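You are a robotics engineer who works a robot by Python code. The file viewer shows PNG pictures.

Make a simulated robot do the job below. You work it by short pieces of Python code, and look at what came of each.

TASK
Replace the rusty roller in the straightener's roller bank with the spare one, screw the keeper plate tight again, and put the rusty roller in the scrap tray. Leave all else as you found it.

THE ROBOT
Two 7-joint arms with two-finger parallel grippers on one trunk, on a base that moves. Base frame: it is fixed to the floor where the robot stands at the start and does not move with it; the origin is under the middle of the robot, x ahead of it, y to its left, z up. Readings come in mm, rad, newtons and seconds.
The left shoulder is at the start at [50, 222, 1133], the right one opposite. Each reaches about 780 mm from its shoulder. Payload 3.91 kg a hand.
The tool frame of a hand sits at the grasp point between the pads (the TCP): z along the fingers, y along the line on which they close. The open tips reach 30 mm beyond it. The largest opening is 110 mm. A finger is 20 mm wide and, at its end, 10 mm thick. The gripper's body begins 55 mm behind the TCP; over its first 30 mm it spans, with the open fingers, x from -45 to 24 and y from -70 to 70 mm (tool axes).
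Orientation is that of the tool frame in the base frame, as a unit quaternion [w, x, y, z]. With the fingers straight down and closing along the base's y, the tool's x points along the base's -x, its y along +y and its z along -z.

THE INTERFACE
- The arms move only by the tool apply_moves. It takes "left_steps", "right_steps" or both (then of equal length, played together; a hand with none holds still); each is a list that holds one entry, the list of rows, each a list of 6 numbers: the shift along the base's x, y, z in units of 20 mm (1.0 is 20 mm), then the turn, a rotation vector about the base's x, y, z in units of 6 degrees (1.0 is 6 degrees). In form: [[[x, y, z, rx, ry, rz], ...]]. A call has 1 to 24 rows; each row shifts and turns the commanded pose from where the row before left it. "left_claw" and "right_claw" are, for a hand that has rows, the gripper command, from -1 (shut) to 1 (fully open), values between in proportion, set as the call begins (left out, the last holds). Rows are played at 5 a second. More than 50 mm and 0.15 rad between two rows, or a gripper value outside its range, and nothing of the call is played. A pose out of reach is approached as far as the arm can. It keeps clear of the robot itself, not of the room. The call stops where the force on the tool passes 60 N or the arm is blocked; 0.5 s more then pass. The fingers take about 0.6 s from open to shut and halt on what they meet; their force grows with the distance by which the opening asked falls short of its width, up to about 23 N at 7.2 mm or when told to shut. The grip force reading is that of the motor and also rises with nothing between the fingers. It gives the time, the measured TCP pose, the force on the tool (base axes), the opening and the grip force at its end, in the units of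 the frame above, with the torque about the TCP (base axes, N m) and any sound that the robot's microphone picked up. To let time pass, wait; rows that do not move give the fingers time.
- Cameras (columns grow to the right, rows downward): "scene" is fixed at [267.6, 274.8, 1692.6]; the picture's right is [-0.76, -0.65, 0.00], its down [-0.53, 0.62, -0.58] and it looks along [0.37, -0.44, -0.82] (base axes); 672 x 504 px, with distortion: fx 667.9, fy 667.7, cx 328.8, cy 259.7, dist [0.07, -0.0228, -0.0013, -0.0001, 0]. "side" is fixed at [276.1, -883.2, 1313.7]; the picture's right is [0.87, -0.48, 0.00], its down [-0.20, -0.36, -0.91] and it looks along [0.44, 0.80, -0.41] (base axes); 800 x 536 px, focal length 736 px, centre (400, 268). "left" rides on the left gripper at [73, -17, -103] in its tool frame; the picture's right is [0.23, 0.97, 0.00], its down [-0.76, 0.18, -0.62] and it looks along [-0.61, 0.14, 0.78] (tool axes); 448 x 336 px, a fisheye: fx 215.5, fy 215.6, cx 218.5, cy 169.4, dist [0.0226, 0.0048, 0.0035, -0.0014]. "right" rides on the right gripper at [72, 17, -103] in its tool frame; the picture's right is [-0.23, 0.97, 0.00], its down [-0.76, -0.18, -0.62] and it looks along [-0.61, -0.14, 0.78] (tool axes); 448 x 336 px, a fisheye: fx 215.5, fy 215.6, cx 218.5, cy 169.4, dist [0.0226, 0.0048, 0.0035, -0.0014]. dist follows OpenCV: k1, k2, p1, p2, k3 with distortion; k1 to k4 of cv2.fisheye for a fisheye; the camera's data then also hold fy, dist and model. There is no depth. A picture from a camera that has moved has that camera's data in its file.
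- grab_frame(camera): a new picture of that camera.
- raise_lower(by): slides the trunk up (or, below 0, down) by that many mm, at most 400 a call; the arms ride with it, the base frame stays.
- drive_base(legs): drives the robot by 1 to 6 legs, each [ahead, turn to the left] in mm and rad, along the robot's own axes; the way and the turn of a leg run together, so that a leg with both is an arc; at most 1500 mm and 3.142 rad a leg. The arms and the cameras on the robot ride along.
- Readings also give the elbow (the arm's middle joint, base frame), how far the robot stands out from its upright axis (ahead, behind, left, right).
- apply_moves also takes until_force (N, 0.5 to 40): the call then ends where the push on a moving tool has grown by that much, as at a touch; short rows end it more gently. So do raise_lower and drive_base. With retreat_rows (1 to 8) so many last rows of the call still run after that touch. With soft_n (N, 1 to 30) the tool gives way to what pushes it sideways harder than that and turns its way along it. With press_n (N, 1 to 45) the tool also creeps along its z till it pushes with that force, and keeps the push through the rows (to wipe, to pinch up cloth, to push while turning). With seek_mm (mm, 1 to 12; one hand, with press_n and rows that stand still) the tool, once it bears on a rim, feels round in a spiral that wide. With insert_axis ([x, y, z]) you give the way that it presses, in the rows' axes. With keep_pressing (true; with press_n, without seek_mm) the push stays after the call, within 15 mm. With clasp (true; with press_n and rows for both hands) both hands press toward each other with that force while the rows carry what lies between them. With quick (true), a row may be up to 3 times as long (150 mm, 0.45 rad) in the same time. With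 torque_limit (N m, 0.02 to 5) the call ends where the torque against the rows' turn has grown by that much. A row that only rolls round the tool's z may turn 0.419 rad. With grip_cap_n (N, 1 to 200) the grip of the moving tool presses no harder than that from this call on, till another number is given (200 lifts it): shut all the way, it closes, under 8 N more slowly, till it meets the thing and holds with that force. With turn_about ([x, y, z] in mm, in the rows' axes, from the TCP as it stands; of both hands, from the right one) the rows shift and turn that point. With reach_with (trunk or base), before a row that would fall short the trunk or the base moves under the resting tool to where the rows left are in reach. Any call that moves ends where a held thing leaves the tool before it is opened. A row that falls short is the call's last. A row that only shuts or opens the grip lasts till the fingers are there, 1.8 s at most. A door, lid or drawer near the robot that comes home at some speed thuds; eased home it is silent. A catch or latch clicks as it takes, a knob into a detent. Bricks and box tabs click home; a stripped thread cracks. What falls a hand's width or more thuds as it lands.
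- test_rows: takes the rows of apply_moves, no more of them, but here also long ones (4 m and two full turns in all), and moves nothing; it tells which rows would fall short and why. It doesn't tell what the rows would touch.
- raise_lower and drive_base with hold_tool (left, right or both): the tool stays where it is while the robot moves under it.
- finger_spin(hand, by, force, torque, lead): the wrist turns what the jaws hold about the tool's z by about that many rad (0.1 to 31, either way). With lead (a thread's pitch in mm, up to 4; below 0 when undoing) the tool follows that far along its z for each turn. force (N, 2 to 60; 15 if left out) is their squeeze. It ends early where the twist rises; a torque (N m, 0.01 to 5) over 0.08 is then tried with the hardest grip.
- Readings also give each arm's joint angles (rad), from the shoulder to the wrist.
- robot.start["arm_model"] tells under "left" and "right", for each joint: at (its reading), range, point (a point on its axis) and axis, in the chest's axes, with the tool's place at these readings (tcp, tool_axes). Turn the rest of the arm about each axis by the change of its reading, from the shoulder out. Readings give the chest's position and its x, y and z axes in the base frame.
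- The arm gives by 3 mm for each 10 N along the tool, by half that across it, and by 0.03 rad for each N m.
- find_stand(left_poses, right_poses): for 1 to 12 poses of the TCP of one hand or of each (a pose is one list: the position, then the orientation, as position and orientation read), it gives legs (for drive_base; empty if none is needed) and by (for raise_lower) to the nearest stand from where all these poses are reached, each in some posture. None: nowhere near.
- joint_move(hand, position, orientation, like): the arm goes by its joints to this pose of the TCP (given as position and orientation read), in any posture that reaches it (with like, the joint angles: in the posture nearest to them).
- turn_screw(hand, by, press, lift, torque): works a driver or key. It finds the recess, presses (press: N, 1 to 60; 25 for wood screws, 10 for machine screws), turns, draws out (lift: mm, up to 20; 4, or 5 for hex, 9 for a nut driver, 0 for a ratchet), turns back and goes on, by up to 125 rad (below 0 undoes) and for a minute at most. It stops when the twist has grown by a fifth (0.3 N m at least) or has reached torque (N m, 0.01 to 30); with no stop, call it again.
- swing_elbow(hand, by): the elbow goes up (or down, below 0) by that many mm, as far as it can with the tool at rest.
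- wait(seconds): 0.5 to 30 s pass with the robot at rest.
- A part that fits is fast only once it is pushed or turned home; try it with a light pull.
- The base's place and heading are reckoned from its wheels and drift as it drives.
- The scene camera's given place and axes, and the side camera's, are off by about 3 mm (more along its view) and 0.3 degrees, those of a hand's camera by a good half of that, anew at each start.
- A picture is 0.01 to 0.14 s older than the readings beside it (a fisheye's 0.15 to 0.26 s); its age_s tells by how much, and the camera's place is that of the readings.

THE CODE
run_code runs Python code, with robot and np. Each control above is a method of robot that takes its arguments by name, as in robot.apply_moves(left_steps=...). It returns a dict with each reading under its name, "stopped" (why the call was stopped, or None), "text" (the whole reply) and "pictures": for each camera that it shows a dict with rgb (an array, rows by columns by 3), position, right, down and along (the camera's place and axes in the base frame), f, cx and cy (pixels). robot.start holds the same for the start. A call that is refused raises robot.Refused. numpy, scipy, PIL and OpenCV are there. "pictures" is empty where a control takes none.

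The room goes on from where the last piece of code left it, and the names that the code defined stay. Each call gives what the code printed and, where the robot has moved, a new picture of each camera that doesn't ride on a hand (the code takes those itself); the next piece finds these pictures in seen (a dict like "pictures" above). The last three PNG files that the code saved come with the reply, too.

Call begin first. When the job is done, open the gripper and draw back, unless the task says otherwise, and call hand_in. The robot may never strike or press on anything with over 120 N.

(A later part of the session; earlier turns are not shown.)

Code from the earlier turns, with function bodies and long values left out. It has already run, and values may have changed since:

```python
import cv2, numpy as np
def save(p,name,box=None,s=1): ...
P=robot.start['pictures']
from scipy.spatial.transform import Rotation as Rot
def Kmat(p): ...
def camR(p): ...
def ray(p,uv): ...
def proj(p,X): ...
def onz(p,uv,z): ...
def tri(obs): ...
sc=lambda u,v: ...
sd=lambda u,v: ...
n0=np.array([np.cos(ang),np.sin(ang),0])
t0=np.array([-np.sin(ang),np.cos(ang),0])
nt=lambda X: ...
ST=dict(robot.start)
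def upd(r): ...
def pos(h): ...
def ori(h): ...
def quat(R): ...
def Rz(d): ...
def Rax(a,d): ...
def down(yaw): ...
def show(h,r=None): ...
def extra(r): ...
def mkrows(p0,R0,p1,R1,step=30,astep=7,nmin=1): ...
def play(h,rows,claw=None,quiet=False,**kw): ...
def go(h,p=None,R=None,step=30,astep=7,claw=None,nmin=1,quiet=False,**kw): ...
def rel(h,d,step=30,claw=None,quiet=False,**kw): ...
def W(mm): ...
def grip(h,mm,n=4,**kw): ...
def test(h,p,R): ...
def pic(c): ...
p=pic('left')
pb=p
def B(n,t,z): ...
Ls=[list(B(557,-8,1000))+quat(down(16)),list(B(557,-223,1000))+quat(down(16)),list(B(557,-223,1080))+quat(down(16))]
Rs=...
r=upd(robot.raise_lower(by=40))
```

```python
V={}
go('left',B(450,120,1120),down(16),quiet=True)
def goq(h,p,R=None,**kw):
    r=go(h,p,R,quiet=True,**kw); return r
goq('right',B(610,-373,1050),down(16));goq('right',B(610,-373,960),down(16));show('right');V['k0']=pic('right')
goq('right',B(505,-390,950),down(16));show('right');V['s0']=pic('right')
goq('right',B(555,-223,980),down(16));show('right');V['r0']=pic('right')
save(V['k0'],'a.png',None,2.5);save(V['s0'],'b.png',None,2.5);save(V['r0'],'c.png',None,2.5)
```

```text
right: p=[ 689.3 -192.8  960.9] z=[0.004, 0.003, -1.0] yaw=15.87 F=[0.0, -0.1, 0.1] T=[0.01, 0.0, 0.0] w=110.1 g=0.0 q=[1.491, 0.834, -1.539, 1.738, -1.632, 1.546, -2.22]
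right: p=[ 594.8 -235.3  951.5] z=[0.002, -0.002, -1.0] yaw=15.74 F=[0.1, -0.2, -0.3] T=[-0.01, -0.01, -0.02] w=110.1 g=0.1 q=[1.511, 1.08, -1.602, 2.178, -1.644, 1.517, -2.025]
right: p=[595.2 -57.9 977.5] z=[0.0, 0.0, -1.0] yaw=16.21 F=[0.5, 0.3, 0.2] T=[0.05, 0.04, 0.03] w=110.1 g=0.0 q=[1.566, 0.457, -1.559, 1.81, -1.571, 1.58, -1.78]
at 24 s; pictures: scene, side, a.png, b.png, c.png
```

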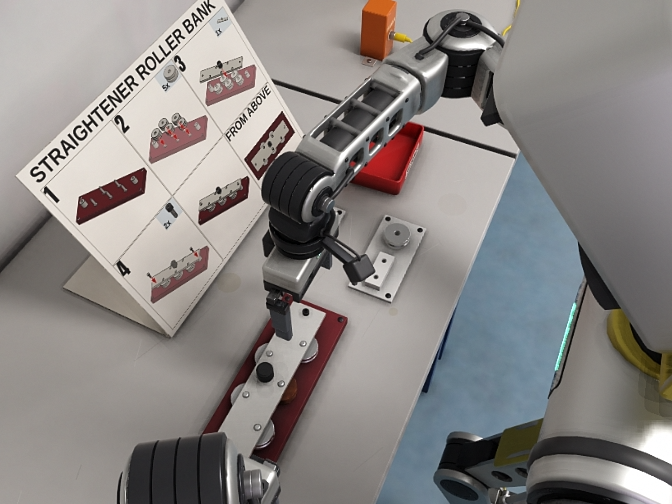

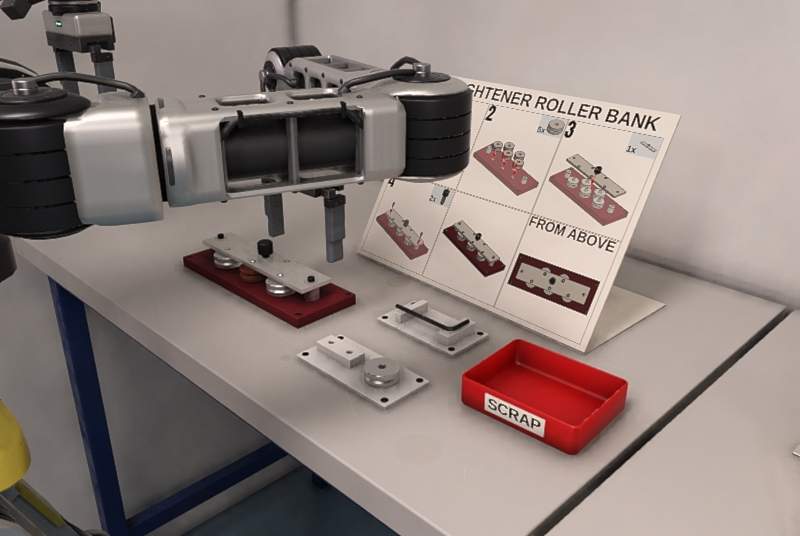

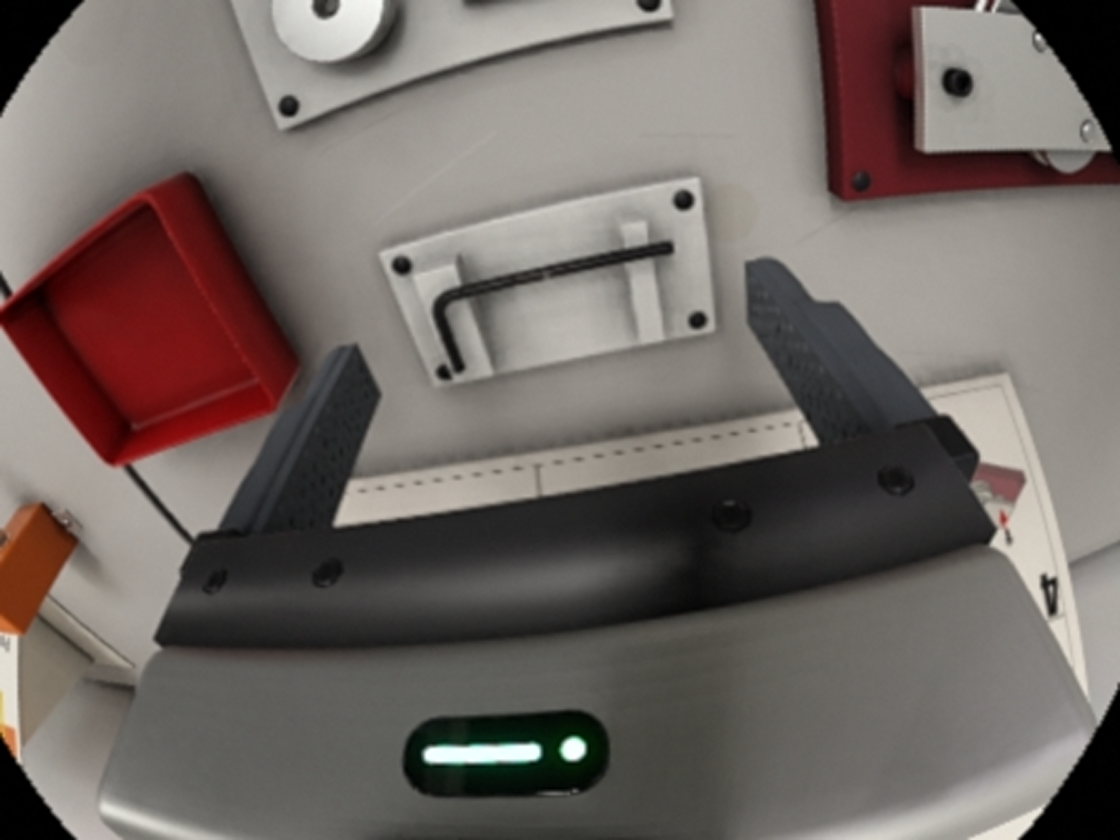

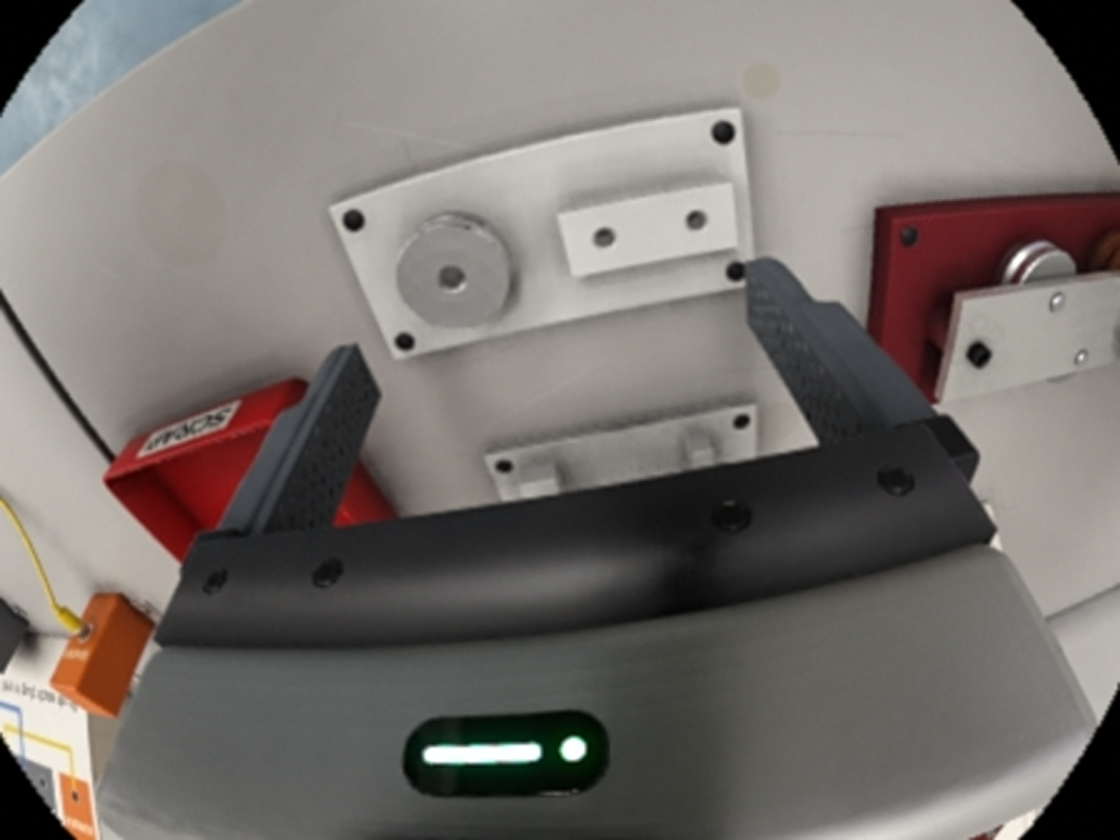

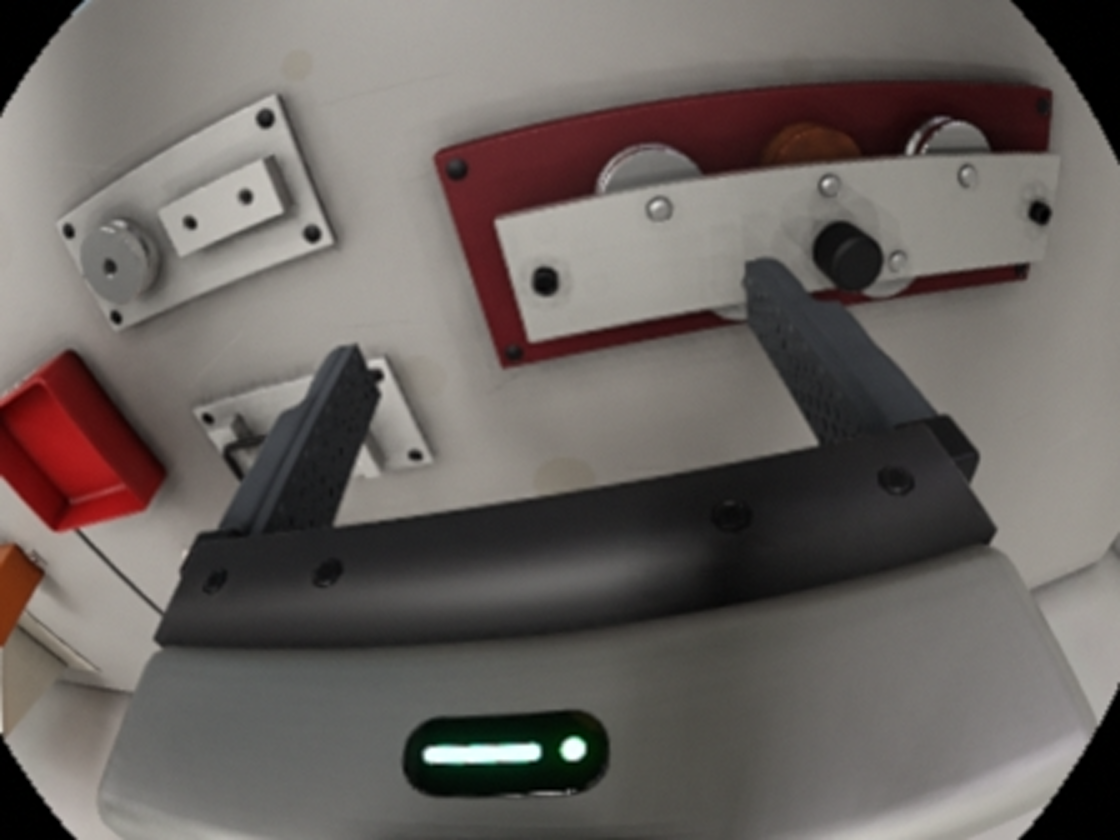

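```python
r=rel('right',[0,0,0]);
test('right',B(550,-340,980),down(106));test('right',B(550,-340,980),down(-74));test('right',B(550,-340,980),down(-160))
print({k:(v if k!='rgb' else 0) for k,v in V['r0'].items()})
```

```text
>> right joints allow a turn about the tool's z of: [4.712, -1.222]
right: p=[595.2 -58.1 977.2] z=[-0.0, 0.002, -1.0] yaw=16.21 F=[0.1, -1.3, 0.0] T=[0.01, 0.01, 0.03] w=110.1 g=0.1 q=[1.566, 0.459, -1.559, 1.812, -1.571, 1.578, -1.78]
right hand would fall short: row 9, 10, 11, 12 (row 9: joint 7 at its end (1 is at the shoulder); short by 6.0 mm and 0.07 rad; another posture of the arm reaches the last pose; with reach_with the robot looks for a place from which the rows are in reach)
every row is in reach
every row is in reach
{'position': array([ 520. ,  -62.5, 1082.7]), 'right': array([-0.05,  1.  ,  0.  ]), 'down': array([0.78, 0.04, 0.62]), 'along': array([ 0.62,  0.03, -0.78]), 'f': 215.5, 'cx': 218.5, 'cy': 169.4, 'fy': 215.6, 'dist': array([ 0.02,  0.  ,  0.  , -0.  ]), 'model': 'fisheye', 'age_s': 0.224, 'rgb': 0, 'tcp': array([595.2, -57.9, 977.5]), 'R': array([[-0.96, -0.28,  0.  ],
       [-0.28,  0.96,  0.  ],
       [-0.  ,  0.  , -1.  ]])}
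at 24 s; pictures: scene, side
```

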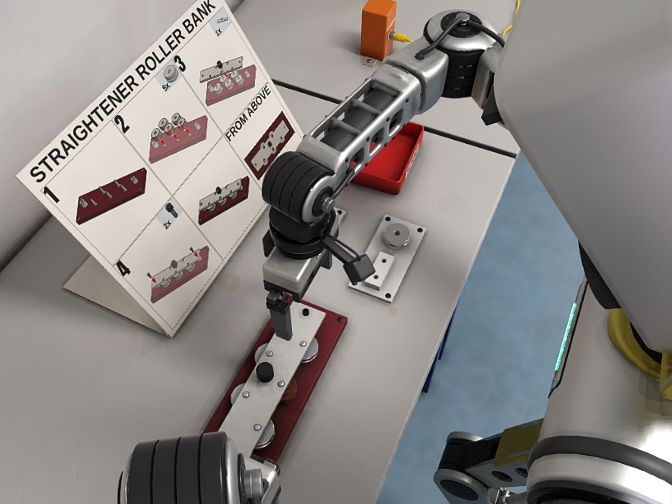

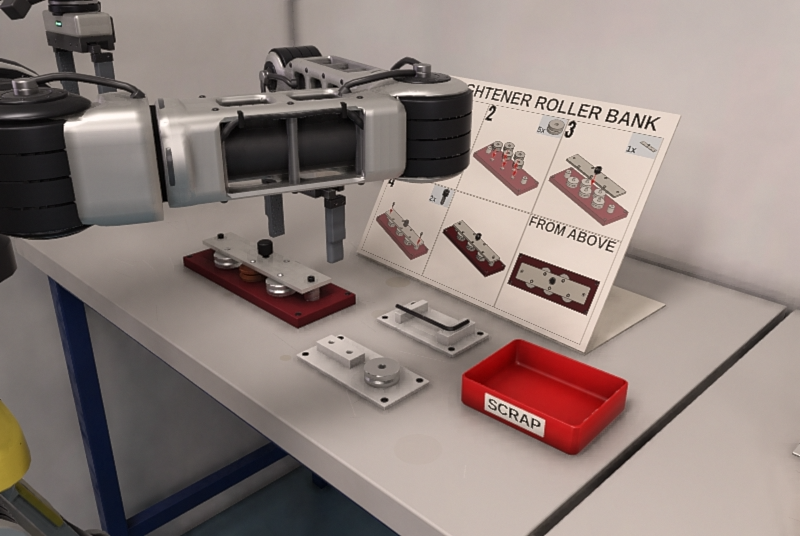

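```python
import time
def snap(h,name):
    robot.wait(seconds=0.5); upd(robot.wait(seconds=0.5)) if False else None
    r=robot.grab_frame(camera=h); 
    if h+'_position' in r: upd(r)
    p=r['pictures'][h];p['tcp']=pos(h);p['R']=ori(h);p['hand']=h;V[name]=p;return p
r=robot.grab_frame(camera='right');print(r.keys())
```

```text
dict_keys(['stopped', 'text', 'taken', 'pictures'])
at 24 s; pictures: none, as the robot has not moved
```

```python
def snap(h,name=None):
    upd(robot.wait(seconds=0.5))
    p=robot.grab_frame(camera=h)['pictures'][h];p['tcp']=pos(h);p['R']=ori(h);p['hand']=h
    if name: V[name]=p
    return p
for k in V: V[k]['hand']='right'
plan=[(555,-223,965,70),(510,-350,960,55),(600,-370,965,50),(560,-340,1010,16),(610,-373,945,-74),(500,-350,945,-74),(550,-350,990,-120),(520,-330,990,-164),(557,-223,975,-164),(557,-223,965,-74),(557,-115,975,-30),(557,-115,975,16),(557,-10,965,16),(557,-10,965,60),(557,-30,985,-50)]
goq('left',B(430,200,1120),down(16))
for i,(a,b,c,y) in enumerate(plan):
    r=goq('right',B(a,b,c),down(y),astep=8)
    if r.get('stopped'): break
    snap('right',f'c{i}');print(i,nt(pos('right')),ST['right_joint angles'],ST['chest position'])
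def mosaic(ims,cols,name,s=1):
    ims=[(x['rgb'] if isinstance(x,dict) else x) for x in ims]
    while len(ims)%cols: ims.append(np.zeros_like(ims[0]))
    save(np.vstack([np.hstack(ims[i:i+cols]) for i in range(0,len(ims),cols)]),name,None,s)
mosaic([V[f'c{i}'] for i in range(len(plan))],4,'a.png')
```

```text
0 [ 553.42 -223.53  965.2 ] [1.532, 0.471, -1.585, 1.829, -1.613, 1.552, -2.71] [189.1, -119.3, 1174.1]
1 [ 510.4  -349.97  961.6 ] [1.506, 0.941, -1.58, 2.154, -1.634, 1.543, -2.601] [189.1, -119.2, 1174.1]
2 [ 598.63 -369.14  963.7 ] [1.532, 0.843, -1.585, 1.782, -1.602, 1.529, -2.784] [188.8, -118.7, 1173.7]
3 [ 560.42 -340.6  1009.6 ] [1.606, 0.833, -1.522, 1.944, -1.524, 1.632, -2.012] [188.8, -118.7, 1173.7]
4 [ 609.42 -374.32  946.  ] [1.508, 0.826, -1.607, 1.726, -1.621, 1.494, -0.654] [188.8, -118.7, 1173.9]
5 [ 500.44 -351.69  945.  ] [1.477, 0.96, -1.609, 2.189, -1.677, 1.506, -0.325] [188.8, -118.7, 1173.9]
6 [ 550.28 -346.22  991.1 ] [1.564, 0.869, -1.538, 1.991, -1.56, 1.599, 0.365] [188.7, -118.3, 1172.5]
7 [ 520.11 -331.33  990.3 ] [1.555, 0.866, -1.543, 2.11, -1.573, 1.588, 1.26] [189.1, -118.7, 1176.3]
8 [ 555.62 -222.4   972.1 ] [1.553, 0.466, -1.588, 1.82, -1.593, 1.55, 1.37] [188.4, -119.0, 1174.0]
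9 [ 557.23 -223.69  967.7 ] [1.543, 0.464, -1.592, 1.81, -1.604, 1.548, -0.213] [188.4, -119.0, 1174.0]
10 [ 556.21 -115.52  975.9 ] [1.553, 0.112, -1.578, 1.539, -1.585, 1.562, -0.895] [188.4, -119.0, 1174.0]
11 [ 557.94 -115.28  973.6 ] [1.553, 0.115, -1.583, 1.539, -1.588, 1.55, -1.71] [188.4, -119.0, 1174.0]
12 [557.36  -9.94 964.9 ] [1.536, -0.265, -1.593, 1.094, -1.592, 1.543, -1.768] [188.4, -118.9, 1174.0]
13 [557.11  -7.89 965.  ] [1.539, -0.267, -1.602, 1.093, -1.585, 1.538, -2.536] [188.4, -119.0, 1174.0]
14 [556.18 -29.99 983.9 ] [1.583, -0.183, -1.585, 1.211, -1.559, 1.566, -0.583] [188.4, -119.0, 1174.0]
at 59 s; pictures: scene, side, a.png
```

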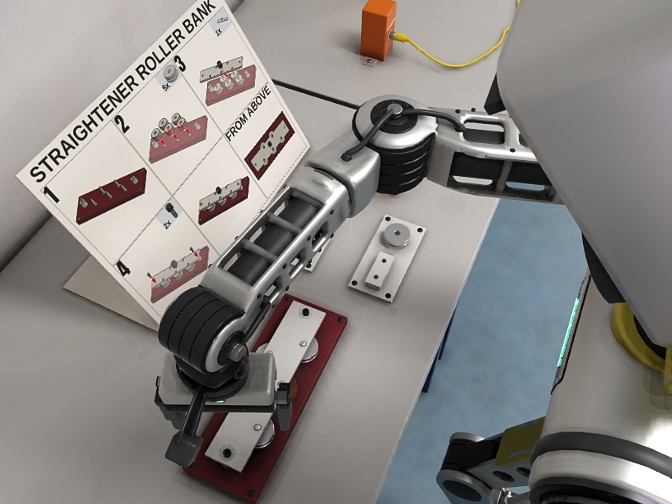

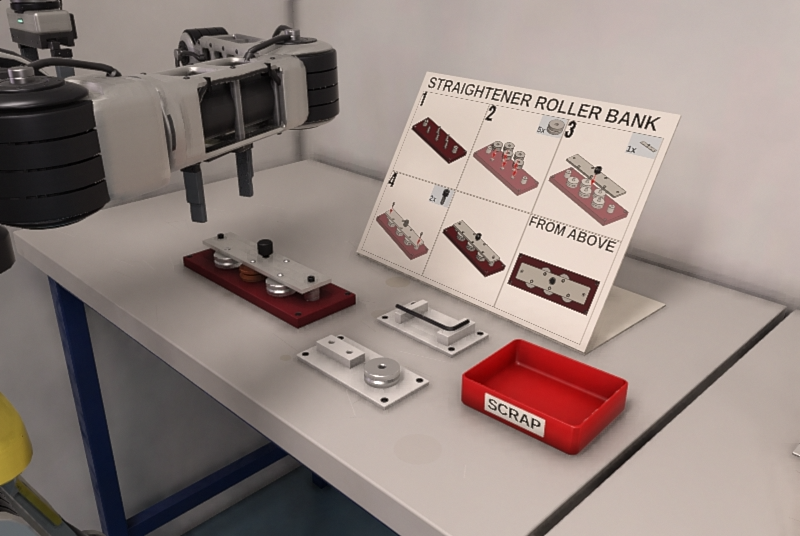

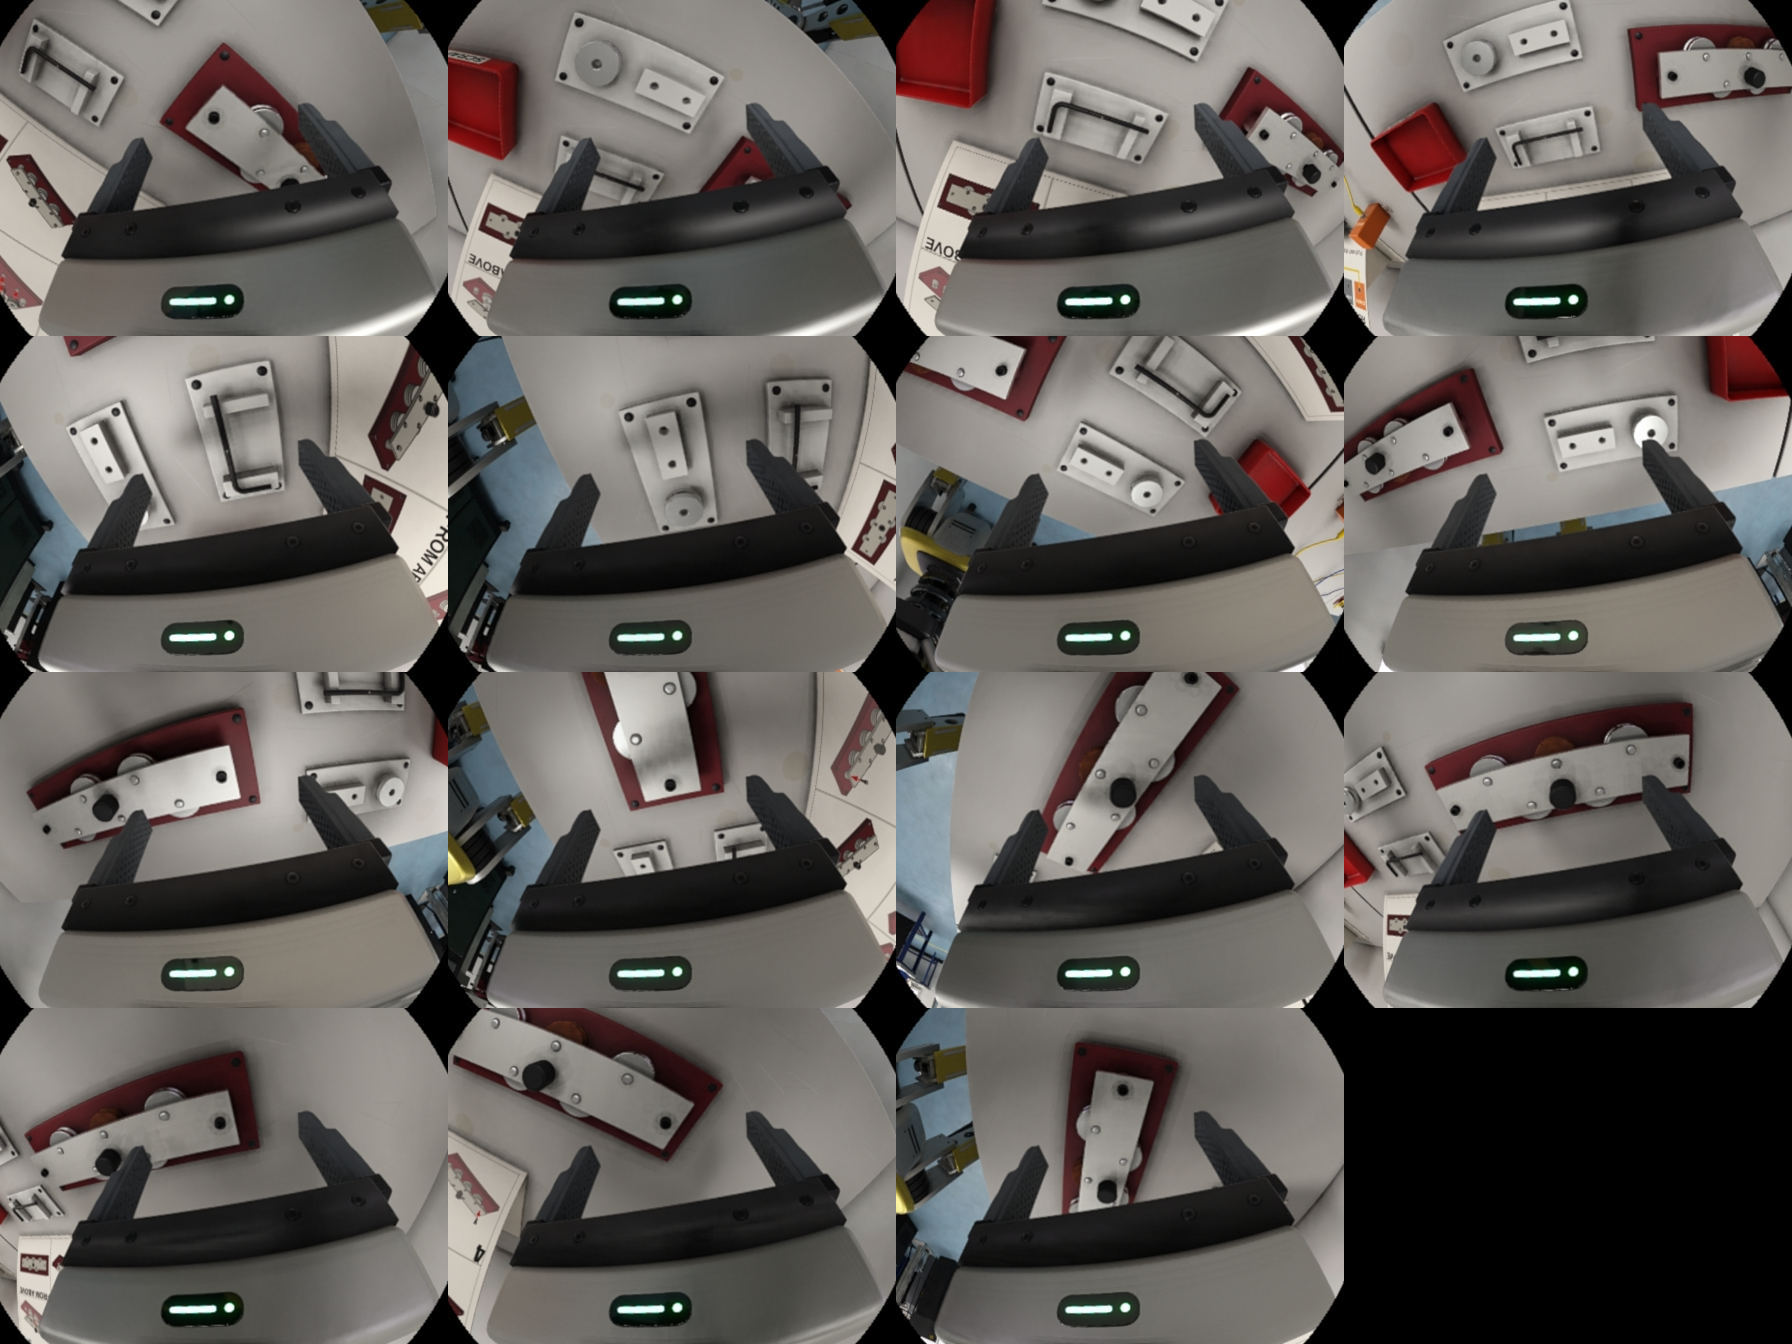

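```python
from scipy.optimize import least_squares
from scipy import ndimage as ndi
u25=lambda u,v:((u+.5)/2.5-.5,(v+.5)/2.5-.5)
L0={'s1':onz(V['s0'],u25(353,219),867),'s2':onz(V['s0'],u25(723,131),867),'s3':onz(V['s0'],u25(404,341),867),'s4':onz(V['s0'],u25(736,271),867),
'h1':onz(V['s0'],u25(604,237),879),'h2':onz(V['s0'],u25(696,219),879),
'k1':onz(V['k0'],u25(402,264),867),'k2':onz(V['k0'],u25(683,200),867),'k4':onz(V['k0'],u25(697,320),867),
'sR':onz(V['r0'],u25(545,281),905),'sL':onz(V['c12'],(222,1110-1008),905)}
for k,v in L0.items():print(k,nt(v))
def blob(p,uv,rad_px,win=None):
    g=p['rgb'].astype(float).mean(2); win=int(win or rad_px*2+4)
    u,v=int(round(uv[0])),int(round(uv[1]))
    if u-win<0 or v-win<0 or u+win>=g.shape[1] or v+win>=g.shape[0]: return None
    s=4;c=cv2.resize(g[v-win:v+win+1,u-win:u+win+1],None,fx=s,fy=s,interpolation=cv2.INTER_CUBIC)
    hi=np.percentile(c,70);lo=np.percentile(c,1)
    if hi-lo<50: return None
    m=c<(lo+0.45*(hi-lo));m=ndi.binary_fill_holes(m);lab,nn=ndi.label(m);best=None
    for i in range(1,nn+1):
        yy,xx=np.nonzero(lab==i)
        if yy.min()==0 or xx.min()==0 or yy.max()==c.shape[0]-1 or xx.max()==c.shape[1]-1: continue
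        a=len(yy)/s/s; ratio=a/(np.pi*rad_px**2)
        if not .35<ratio<2.2: continue
        q=np.array([(xx.mean()+.5)/s-.5+u-win,(yy.mean()+.5)/s-.5+v-win]);d=np.linalg.norm(q-uv)
        if best is None or d<best[0]: best=(d,q,a)
    return best
RAD={k:(3 if k[0]=='h' else 5 if k in('sR','sL') else 4) for k in L0}
def detect(names,L,tol=5,cam=lambda p:p):
    O=[]
    for nm in names:
        p=cam(V[nm])
        for k,X in L.items():
            uv=proj(p,X)[0];d=np.linalg.norm(X-p['position'])
            if d>290: continue
            b=blob(p,uv,RAD[k]*p['f']/d)
            if b and b[0]<tol: O.append((nm,k,b[1]))
    return O
names=['k0','s0','r0']+[f'c{i}' for i in range(15)]
O=detect(names,L0);print(len(O),{k:sum(o[1]==k for o in O) for k in L0})
def corr(p,x,dp=np.zeros(6)):
    q=dict(p);R=p['R'];Rc=camR(p)
    Rw=Rot.from_rotvec(dp[3:]/1000).as_matrix()
    c=p['position']+R@x[:3]; q['position']=p['tcp']+Rw@(c-p['tcp'])+dp[:3]
    Rn=Rw@R@Rot.from_rotvec(x[3:6]/1000).as_matrix()@R.T@Rc
    q['right'],q['down'],q['along']=Rn.T
    if len(x)>6: q['f']=p['f']*(1+x[6]/1000);q['fy']=p['fy']*(1+x[6]/1000)
    return q
def BA(O,names,L,sp=0.4,sr=2.,fixL=False):
    ks=list(L);nk=len(ks)
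    def f(v):
        x=v[:7];X=v[7:7+3*nk].reshape(-1,3);dp=v[7+3*nk:].reshape(-1,6);res=[]
        for i,nm in enumerate(names):
            oo=[o for o in O if o[0]==nm]
            if oo: res.append(((proj(corr(V[nm],x,dp[i]),[X[ks.index(o[1])] for o in oo])-np.array([o[2] for o in oo]))/0.25).ravel())
        res+= [x[:3]/2,x[3:6]/4,x[6:]/3,(dp[:,:3]/sp).ravel(),(dp[:,3:]/sr).ravel(),((X-np.array([L[k] for k in ks]))/(0.3 if fixL else 50)).ravel()]
        return np.concatenate(res)
    v0=np.r_[np.zeros(7),np.array([L[k] for k in ks]).ravel(),np.zeros(6*len(names))]
    s=least_squares(f,v0,loss='soft_l1',f_scale=2,max_nfev=25)
    v=s.x;r=f(v)[:2*len(O)]*.25
    print('rms px',np.sqrt((r**2).mean()),'max',abs(r).max(),'cam',v[:7])
    return v[:7],dict(zip(ks,v[7:7+3*nk].reshape(-1,3))),v[7+3*nk:].reshape(-1,6)
xr,LR,dp=BA(O,names,L0)
for k,v in LR.items():print(k,v,nt(v))
print(dp)
```

```text
s1 [ 468.53 -454.35  867.  ]
s2 [ 467.73 -319.79  867.  ]
s3 [ 522.68 -454.1   867.  ]
s4 [ 521.84 -319.81  867.  ]
h1 [ 494.74 -367.97  879.  ]
h2 [ 494.22 -335.94  879.  ]
k1 [ 598.51 -431.11  867.  ]
k2 [ 598.21 -319.36  867.  ]
k4 [ 651.14 -319.22  867.  ]
sR [ 556.57 -221.04  905.  ]
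sL [544.51  -2.18 905.  ]
58 {'s1': 4, 's2': 5, 's3': 6, 's4': 7, 'h1': 5, 'h2': 6, 'k1': 7, 'k2': 7, 'k4': 4, 'sR': 7, 'sL': 0}
rms px 0.13077595217361082 max 0.5296537034629978 cam [-1.6  -1.32  0.22 -3.11 -2.15  0.55  0.61]
s1 [ 579.19 -307.02  865.3 ] [ 472.1  -454.79  865.3 ]
s2 [ 541.2 -177.6  865.9] [ 471.27 -319.92  865.9 ]
s3 [ 631.04 -291.63  865.58] [ 526.18 -454.3   865.58]
s4 [ 593.24 -162.6   865.82] [ 525.42 -319.84  865.82]
h1 [ 580.42 -216.67  876.91] [ 498.19 -368.29  876.91]
h2 [ 571.45 -185.78  876.81] [ 498.09 -336.12  876.81]
k1 [ 697.46 -250.83  867.18] [ 601.28 -433.39  867.18]
k2 [ 666.47 -141.54  865.8 ] [ 601.62 -319.79  865.8 ]
k4 [ 718.   -126.86  866.28] [ 655.21 -319.89  866.28]
sR [598.44 -61.7  903.23] [ 558.24 -224.29  903.23]
sL [524.01 148.02 905.  ] [544.51  -2.18 905.  ]
[[ 0.22 -0.43  1.84 -0.88 -0.06 -0.38]
 [ 0.52  0.59 -0.23  2.18 -1.94 -0.21]
 [-0.02 -2.   -0.44 -0.48 -0.39  1.19]
 [-0.81  0.07 -0.11 -0.46  1.56 -3.06]
 [ 0.15  0.04  0.47 -0.83 -0.2   1.37]
 [-0.26 -0.27  0.07  0.16  1.21 -0.46]
 [-0.31  0.08 -0.19  0.92  1.36 -1.08]
 [ 0.16  0.34  0.03  0.89  0.39  0.6 ]
 [-0.23 -0.29 -0.16 -0.77  1.02 -0.9 ]
 [-0.   -0.   -0.   -0.    0.    0.  ]
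 [-0.   -0.   -0.   -0.   -0.    0.  ]
 [ 0.03  0.19 -0.17  1.35  0.35  0.61]
 [ 0.17  0.17 -0.06 -0.38 -0.75  0.99]
 [-0.22 -0.3   0.14 -0.9   0.27 -0.79]
 [ 0.46  0.89 -0.1   1.38 -0.64  1.62]
 [ 0.    0.    0.    0.    0.    0.  ]
 [ 0.    0.    0.    0.    0.    0.  ]
 [ 0.    0.    0.    0.    0.    0.  ]]
at 59 s; pictures: none, as the robot has not moved
```

```python
LR['sL']=B(558,-9,903.2)
names=[f'c{i}' for i in range(15)]
O=detect(names,LR,5,lambda p:corr(p,xr));print(len(O),{k:sum(o[1]==k for o in O) for k in L0})
xr,LR,dp=BA(O,names,LR,sp=0.5)
for k,v in LR.items():print(k,v,nt(v))
print(dp)
# pose noise at rest
for i in range(4):
    upd(robot.wait(seconds=0.5));print(pos('right'),ST['right_orientation'],ST['chest position'])
```

```text
72 {'s1': 4, 's2': 6, 's3': 6, 's4': 9, 'h1': 7, 'h2': 8, 'k1': 5, 'k2': 10, 'k4': 4, 'sR': 9, 'sL': 4}
rms px 0.12352750983405632 max 0.8621115724628297 cam [-1.94 -1.8   0.21 -2.5  -3.27 -0.44 -1.21]
s1 [ 579.77 -306.65  866.67] [ 472.76 -454.6   866.67]
s2 [ 542.08 -178.11  866.49] [ 471.97 -320.65  866.49]
s3 [ 631.54 -291.62  866.55] [ 526.68 -454.43  866.55]
s4 [ 593.92 -163.02  866.51] [ 525.96 -320.44  866.51]
h1 [ 581.23 -216.96  877.44] [ 498.9  -368.79  877.44]
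h2 [ 572.27 -186.15  877.38] [ 498.77 -336.7   877.38]
k1 [ 698.12 -250.91  867.63] [ 601.89 -433.65  867.63]
k2 [ 667.05 -141.76  866.45] [ 602.12 -320.16  866.45]
k4 [ 719.01 -126.68  866.18] [ 656.22 -320.    866.18]
sR [598.96 -62.44 903.54] [ 558.54 -225.15  903.54]
sL [538.31 145.19 903.26] [557.48  -8.84 903.26]
[[-0.99 -0.46 -0.33 -0.78  1.11 -1.03]
 [ 0.42 -0.16  0.2  -0.56 -0.39  1.26]
 [-0.24 -0.32 -0.09 -0.17  0.21 -0.49]
 [-0.14  0.11 -0.59  0.97  0.41 -1.38]
 [ 0.51  0.01 -0.5  -0.15 -1.48 -0.67]
 [ 0.25 -0.06  0.17 -0.2  -0.42  0.01]
 [-0.78 -0.11  1.26 -0.27  2.11 -0.55]
 [ 0.03  0.58  0.15  1.69 -0.06 -0.26]
 [-0.39  0.25  0.1   0.19  0.12  1.25]
 [ 0.99 -0.04 -0.16  0.03 -1.48  1.88]
 [-0.11 -0.32  0.22 -0.73  0.02 -0.35]
 [ 0.48  0.87  0.01  1.1  -0.39  0.66]
 [-0.21 -0.82 -0.11 -0.63  0.2   0.01]
 [ 0.25  0.13  0.12  0.13 -0.24  0.  ]
 [-0.13  0.41 -0.11  0.45  0.16  0.01]]
[542.8 124.6 983.9] [0.003, 0.422, 0.907, -0.002] [188.4, -119.0, 1174.0]
[542.8 124.6 983.8] [0.003, 0.422, 0.907, -0.002] [188.4, -119.0, 1174.0]
[542.8 124.5 983.8] [0.003, 0.422, 0.907, -0.002] [188.4, -119.0, 1174.0]
[542.8 124.5 983.8] [0.003, 0.422, 0.907, -0.002] [188.4, -119.0, 1174.0]
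at 61 s; pictures: scene, side
```

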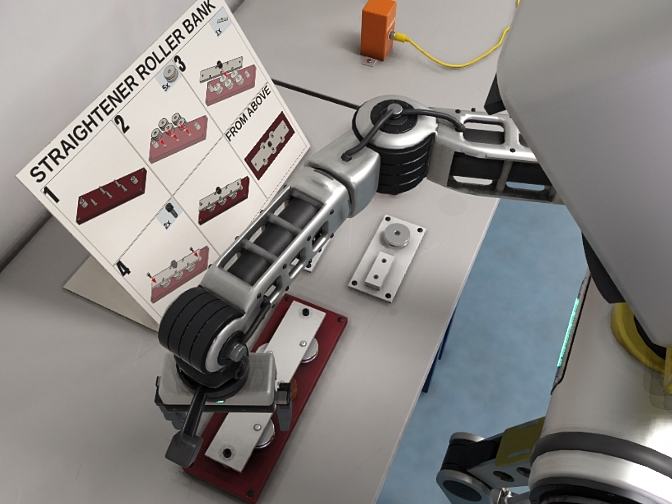

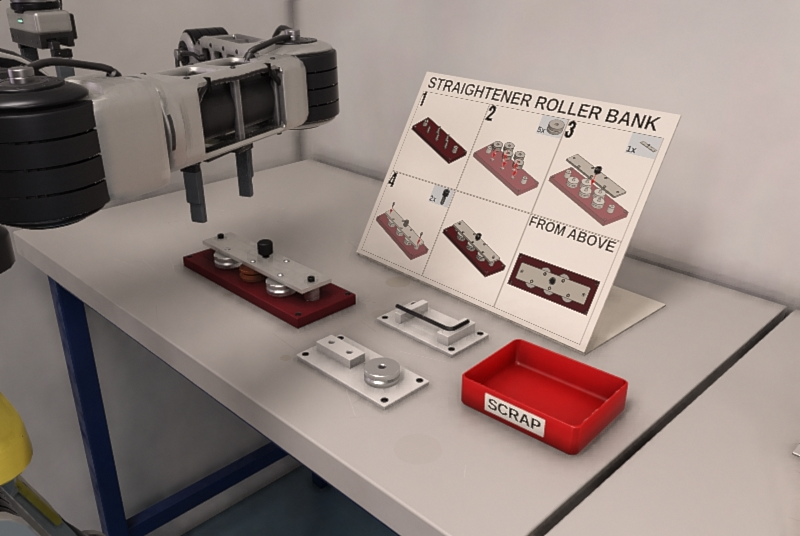

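```python
XC={'right':xr,'left':np.zeros(7)}
DP={nm:dp[i] for i,nm in enumerate(names)}
def C(p):
    if isinstance(p,str): return corr(V[p],XC[V[p]['hand']],DP.get(p,np.zeros(6)))
    return corr(p,XC[p['hand']]) if 'hand' in p else p
def plane(p,o,ex,ey,w,h,s=8,grid=10,marks=(),gain=1.,lab=(0,0),sg=(1,1),gamma=1):
    # picture of the plane through o, ex to the right, ey down
    a=(np.arange(int(w*s))+.5)/s-w/2;b=(np.arange(int(h*s))+.5)/s-h/2
    A,Bb=np.meshgrid(a,b);X=o+A[...,None]*ex+Bb[...,None]*ey
    uv=proj(p,X.reshape(-1,3)).reshape(*A.shape,2).astype(np.float32)
    im=cv2.remap(p['rgb'],uv[...,0],uv[...,1],cv2.INTER_CUBIC)
    im=np.clip(255*(im/255.)**gamma*gain,0,255).astype(np.uint8).copy()
    if grid:
        ov=im.copy()
        for val in np.arange(np.ceil((lab[0]-w/2)/grid)*grid,lab[0]+w/2,grid):
            x=int(round(((val-lab[0])*sg[0]+w/2)*s-.5));cv2.line(ov,(x,0),(x,im.shape[0]),(0,255,255),1);cv2.putText(im,f'{val:.0f}',(x+2,11),0,.38,(255,255,0),1);cv2.putText(ov,f'{val:.0f}',(x+2,11),0,.38,(255,255,0),1)
        for val in np.arange(np.ceil((lab[1]-h/2)/grid)*grid,lab[1]+h/2,grid):
            y=int(round(((val-lab[1])*sg[1]+h/2)*s-.5));cv2.line(ov,(0,y),(im.shape[1],y),(0,255,255),1);cv2.putText(im,f'{val:.0f}',(1,y-2),0,.38,(255,255,0),1);cv2.putText(ov,f'{val:.0f}',(1,y-2),0,.38,(255,255,0),1)
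        im=cv2.addWeighted(im,.7,ov,.3,0)
    for m in marks:
        M,rad=m if isinstance(m,tuple) else (m,0)
        c=(int(round((((M-o)@ex+w/2)*s-.5)*16)),int(round((((M-o)@ey+h/2)*s-.5)*16)))
        cv2.circle(im,c,int(max(rad*s,2)*16),(255,0,0),1,cv2.LINE_AA,4)
    return im
def top(p,n,t,z,w=120,h=70,s=8,**kw):
    return plane(C(p),B(n,t,z),-t0,-n0,w,h,s,lab=(t,n),sg=(-1,-1),**kw)
mosaic([top(k,625,-375,883,120,70,6) for k in('k0','c2','c3','c4','c6','c0')],2,'a.png')
mosaic([top(k,557,-117,900.5,270,80,5) for k in('c11','c8','c10')],1,'b.png')
mosaic([top(k,499,-390,882,120,70,6) for k in('s0','c1','c5','c6')],2,'c.png')
```

```text
at 61 s; pictures: a.png, b.png, c.png
```

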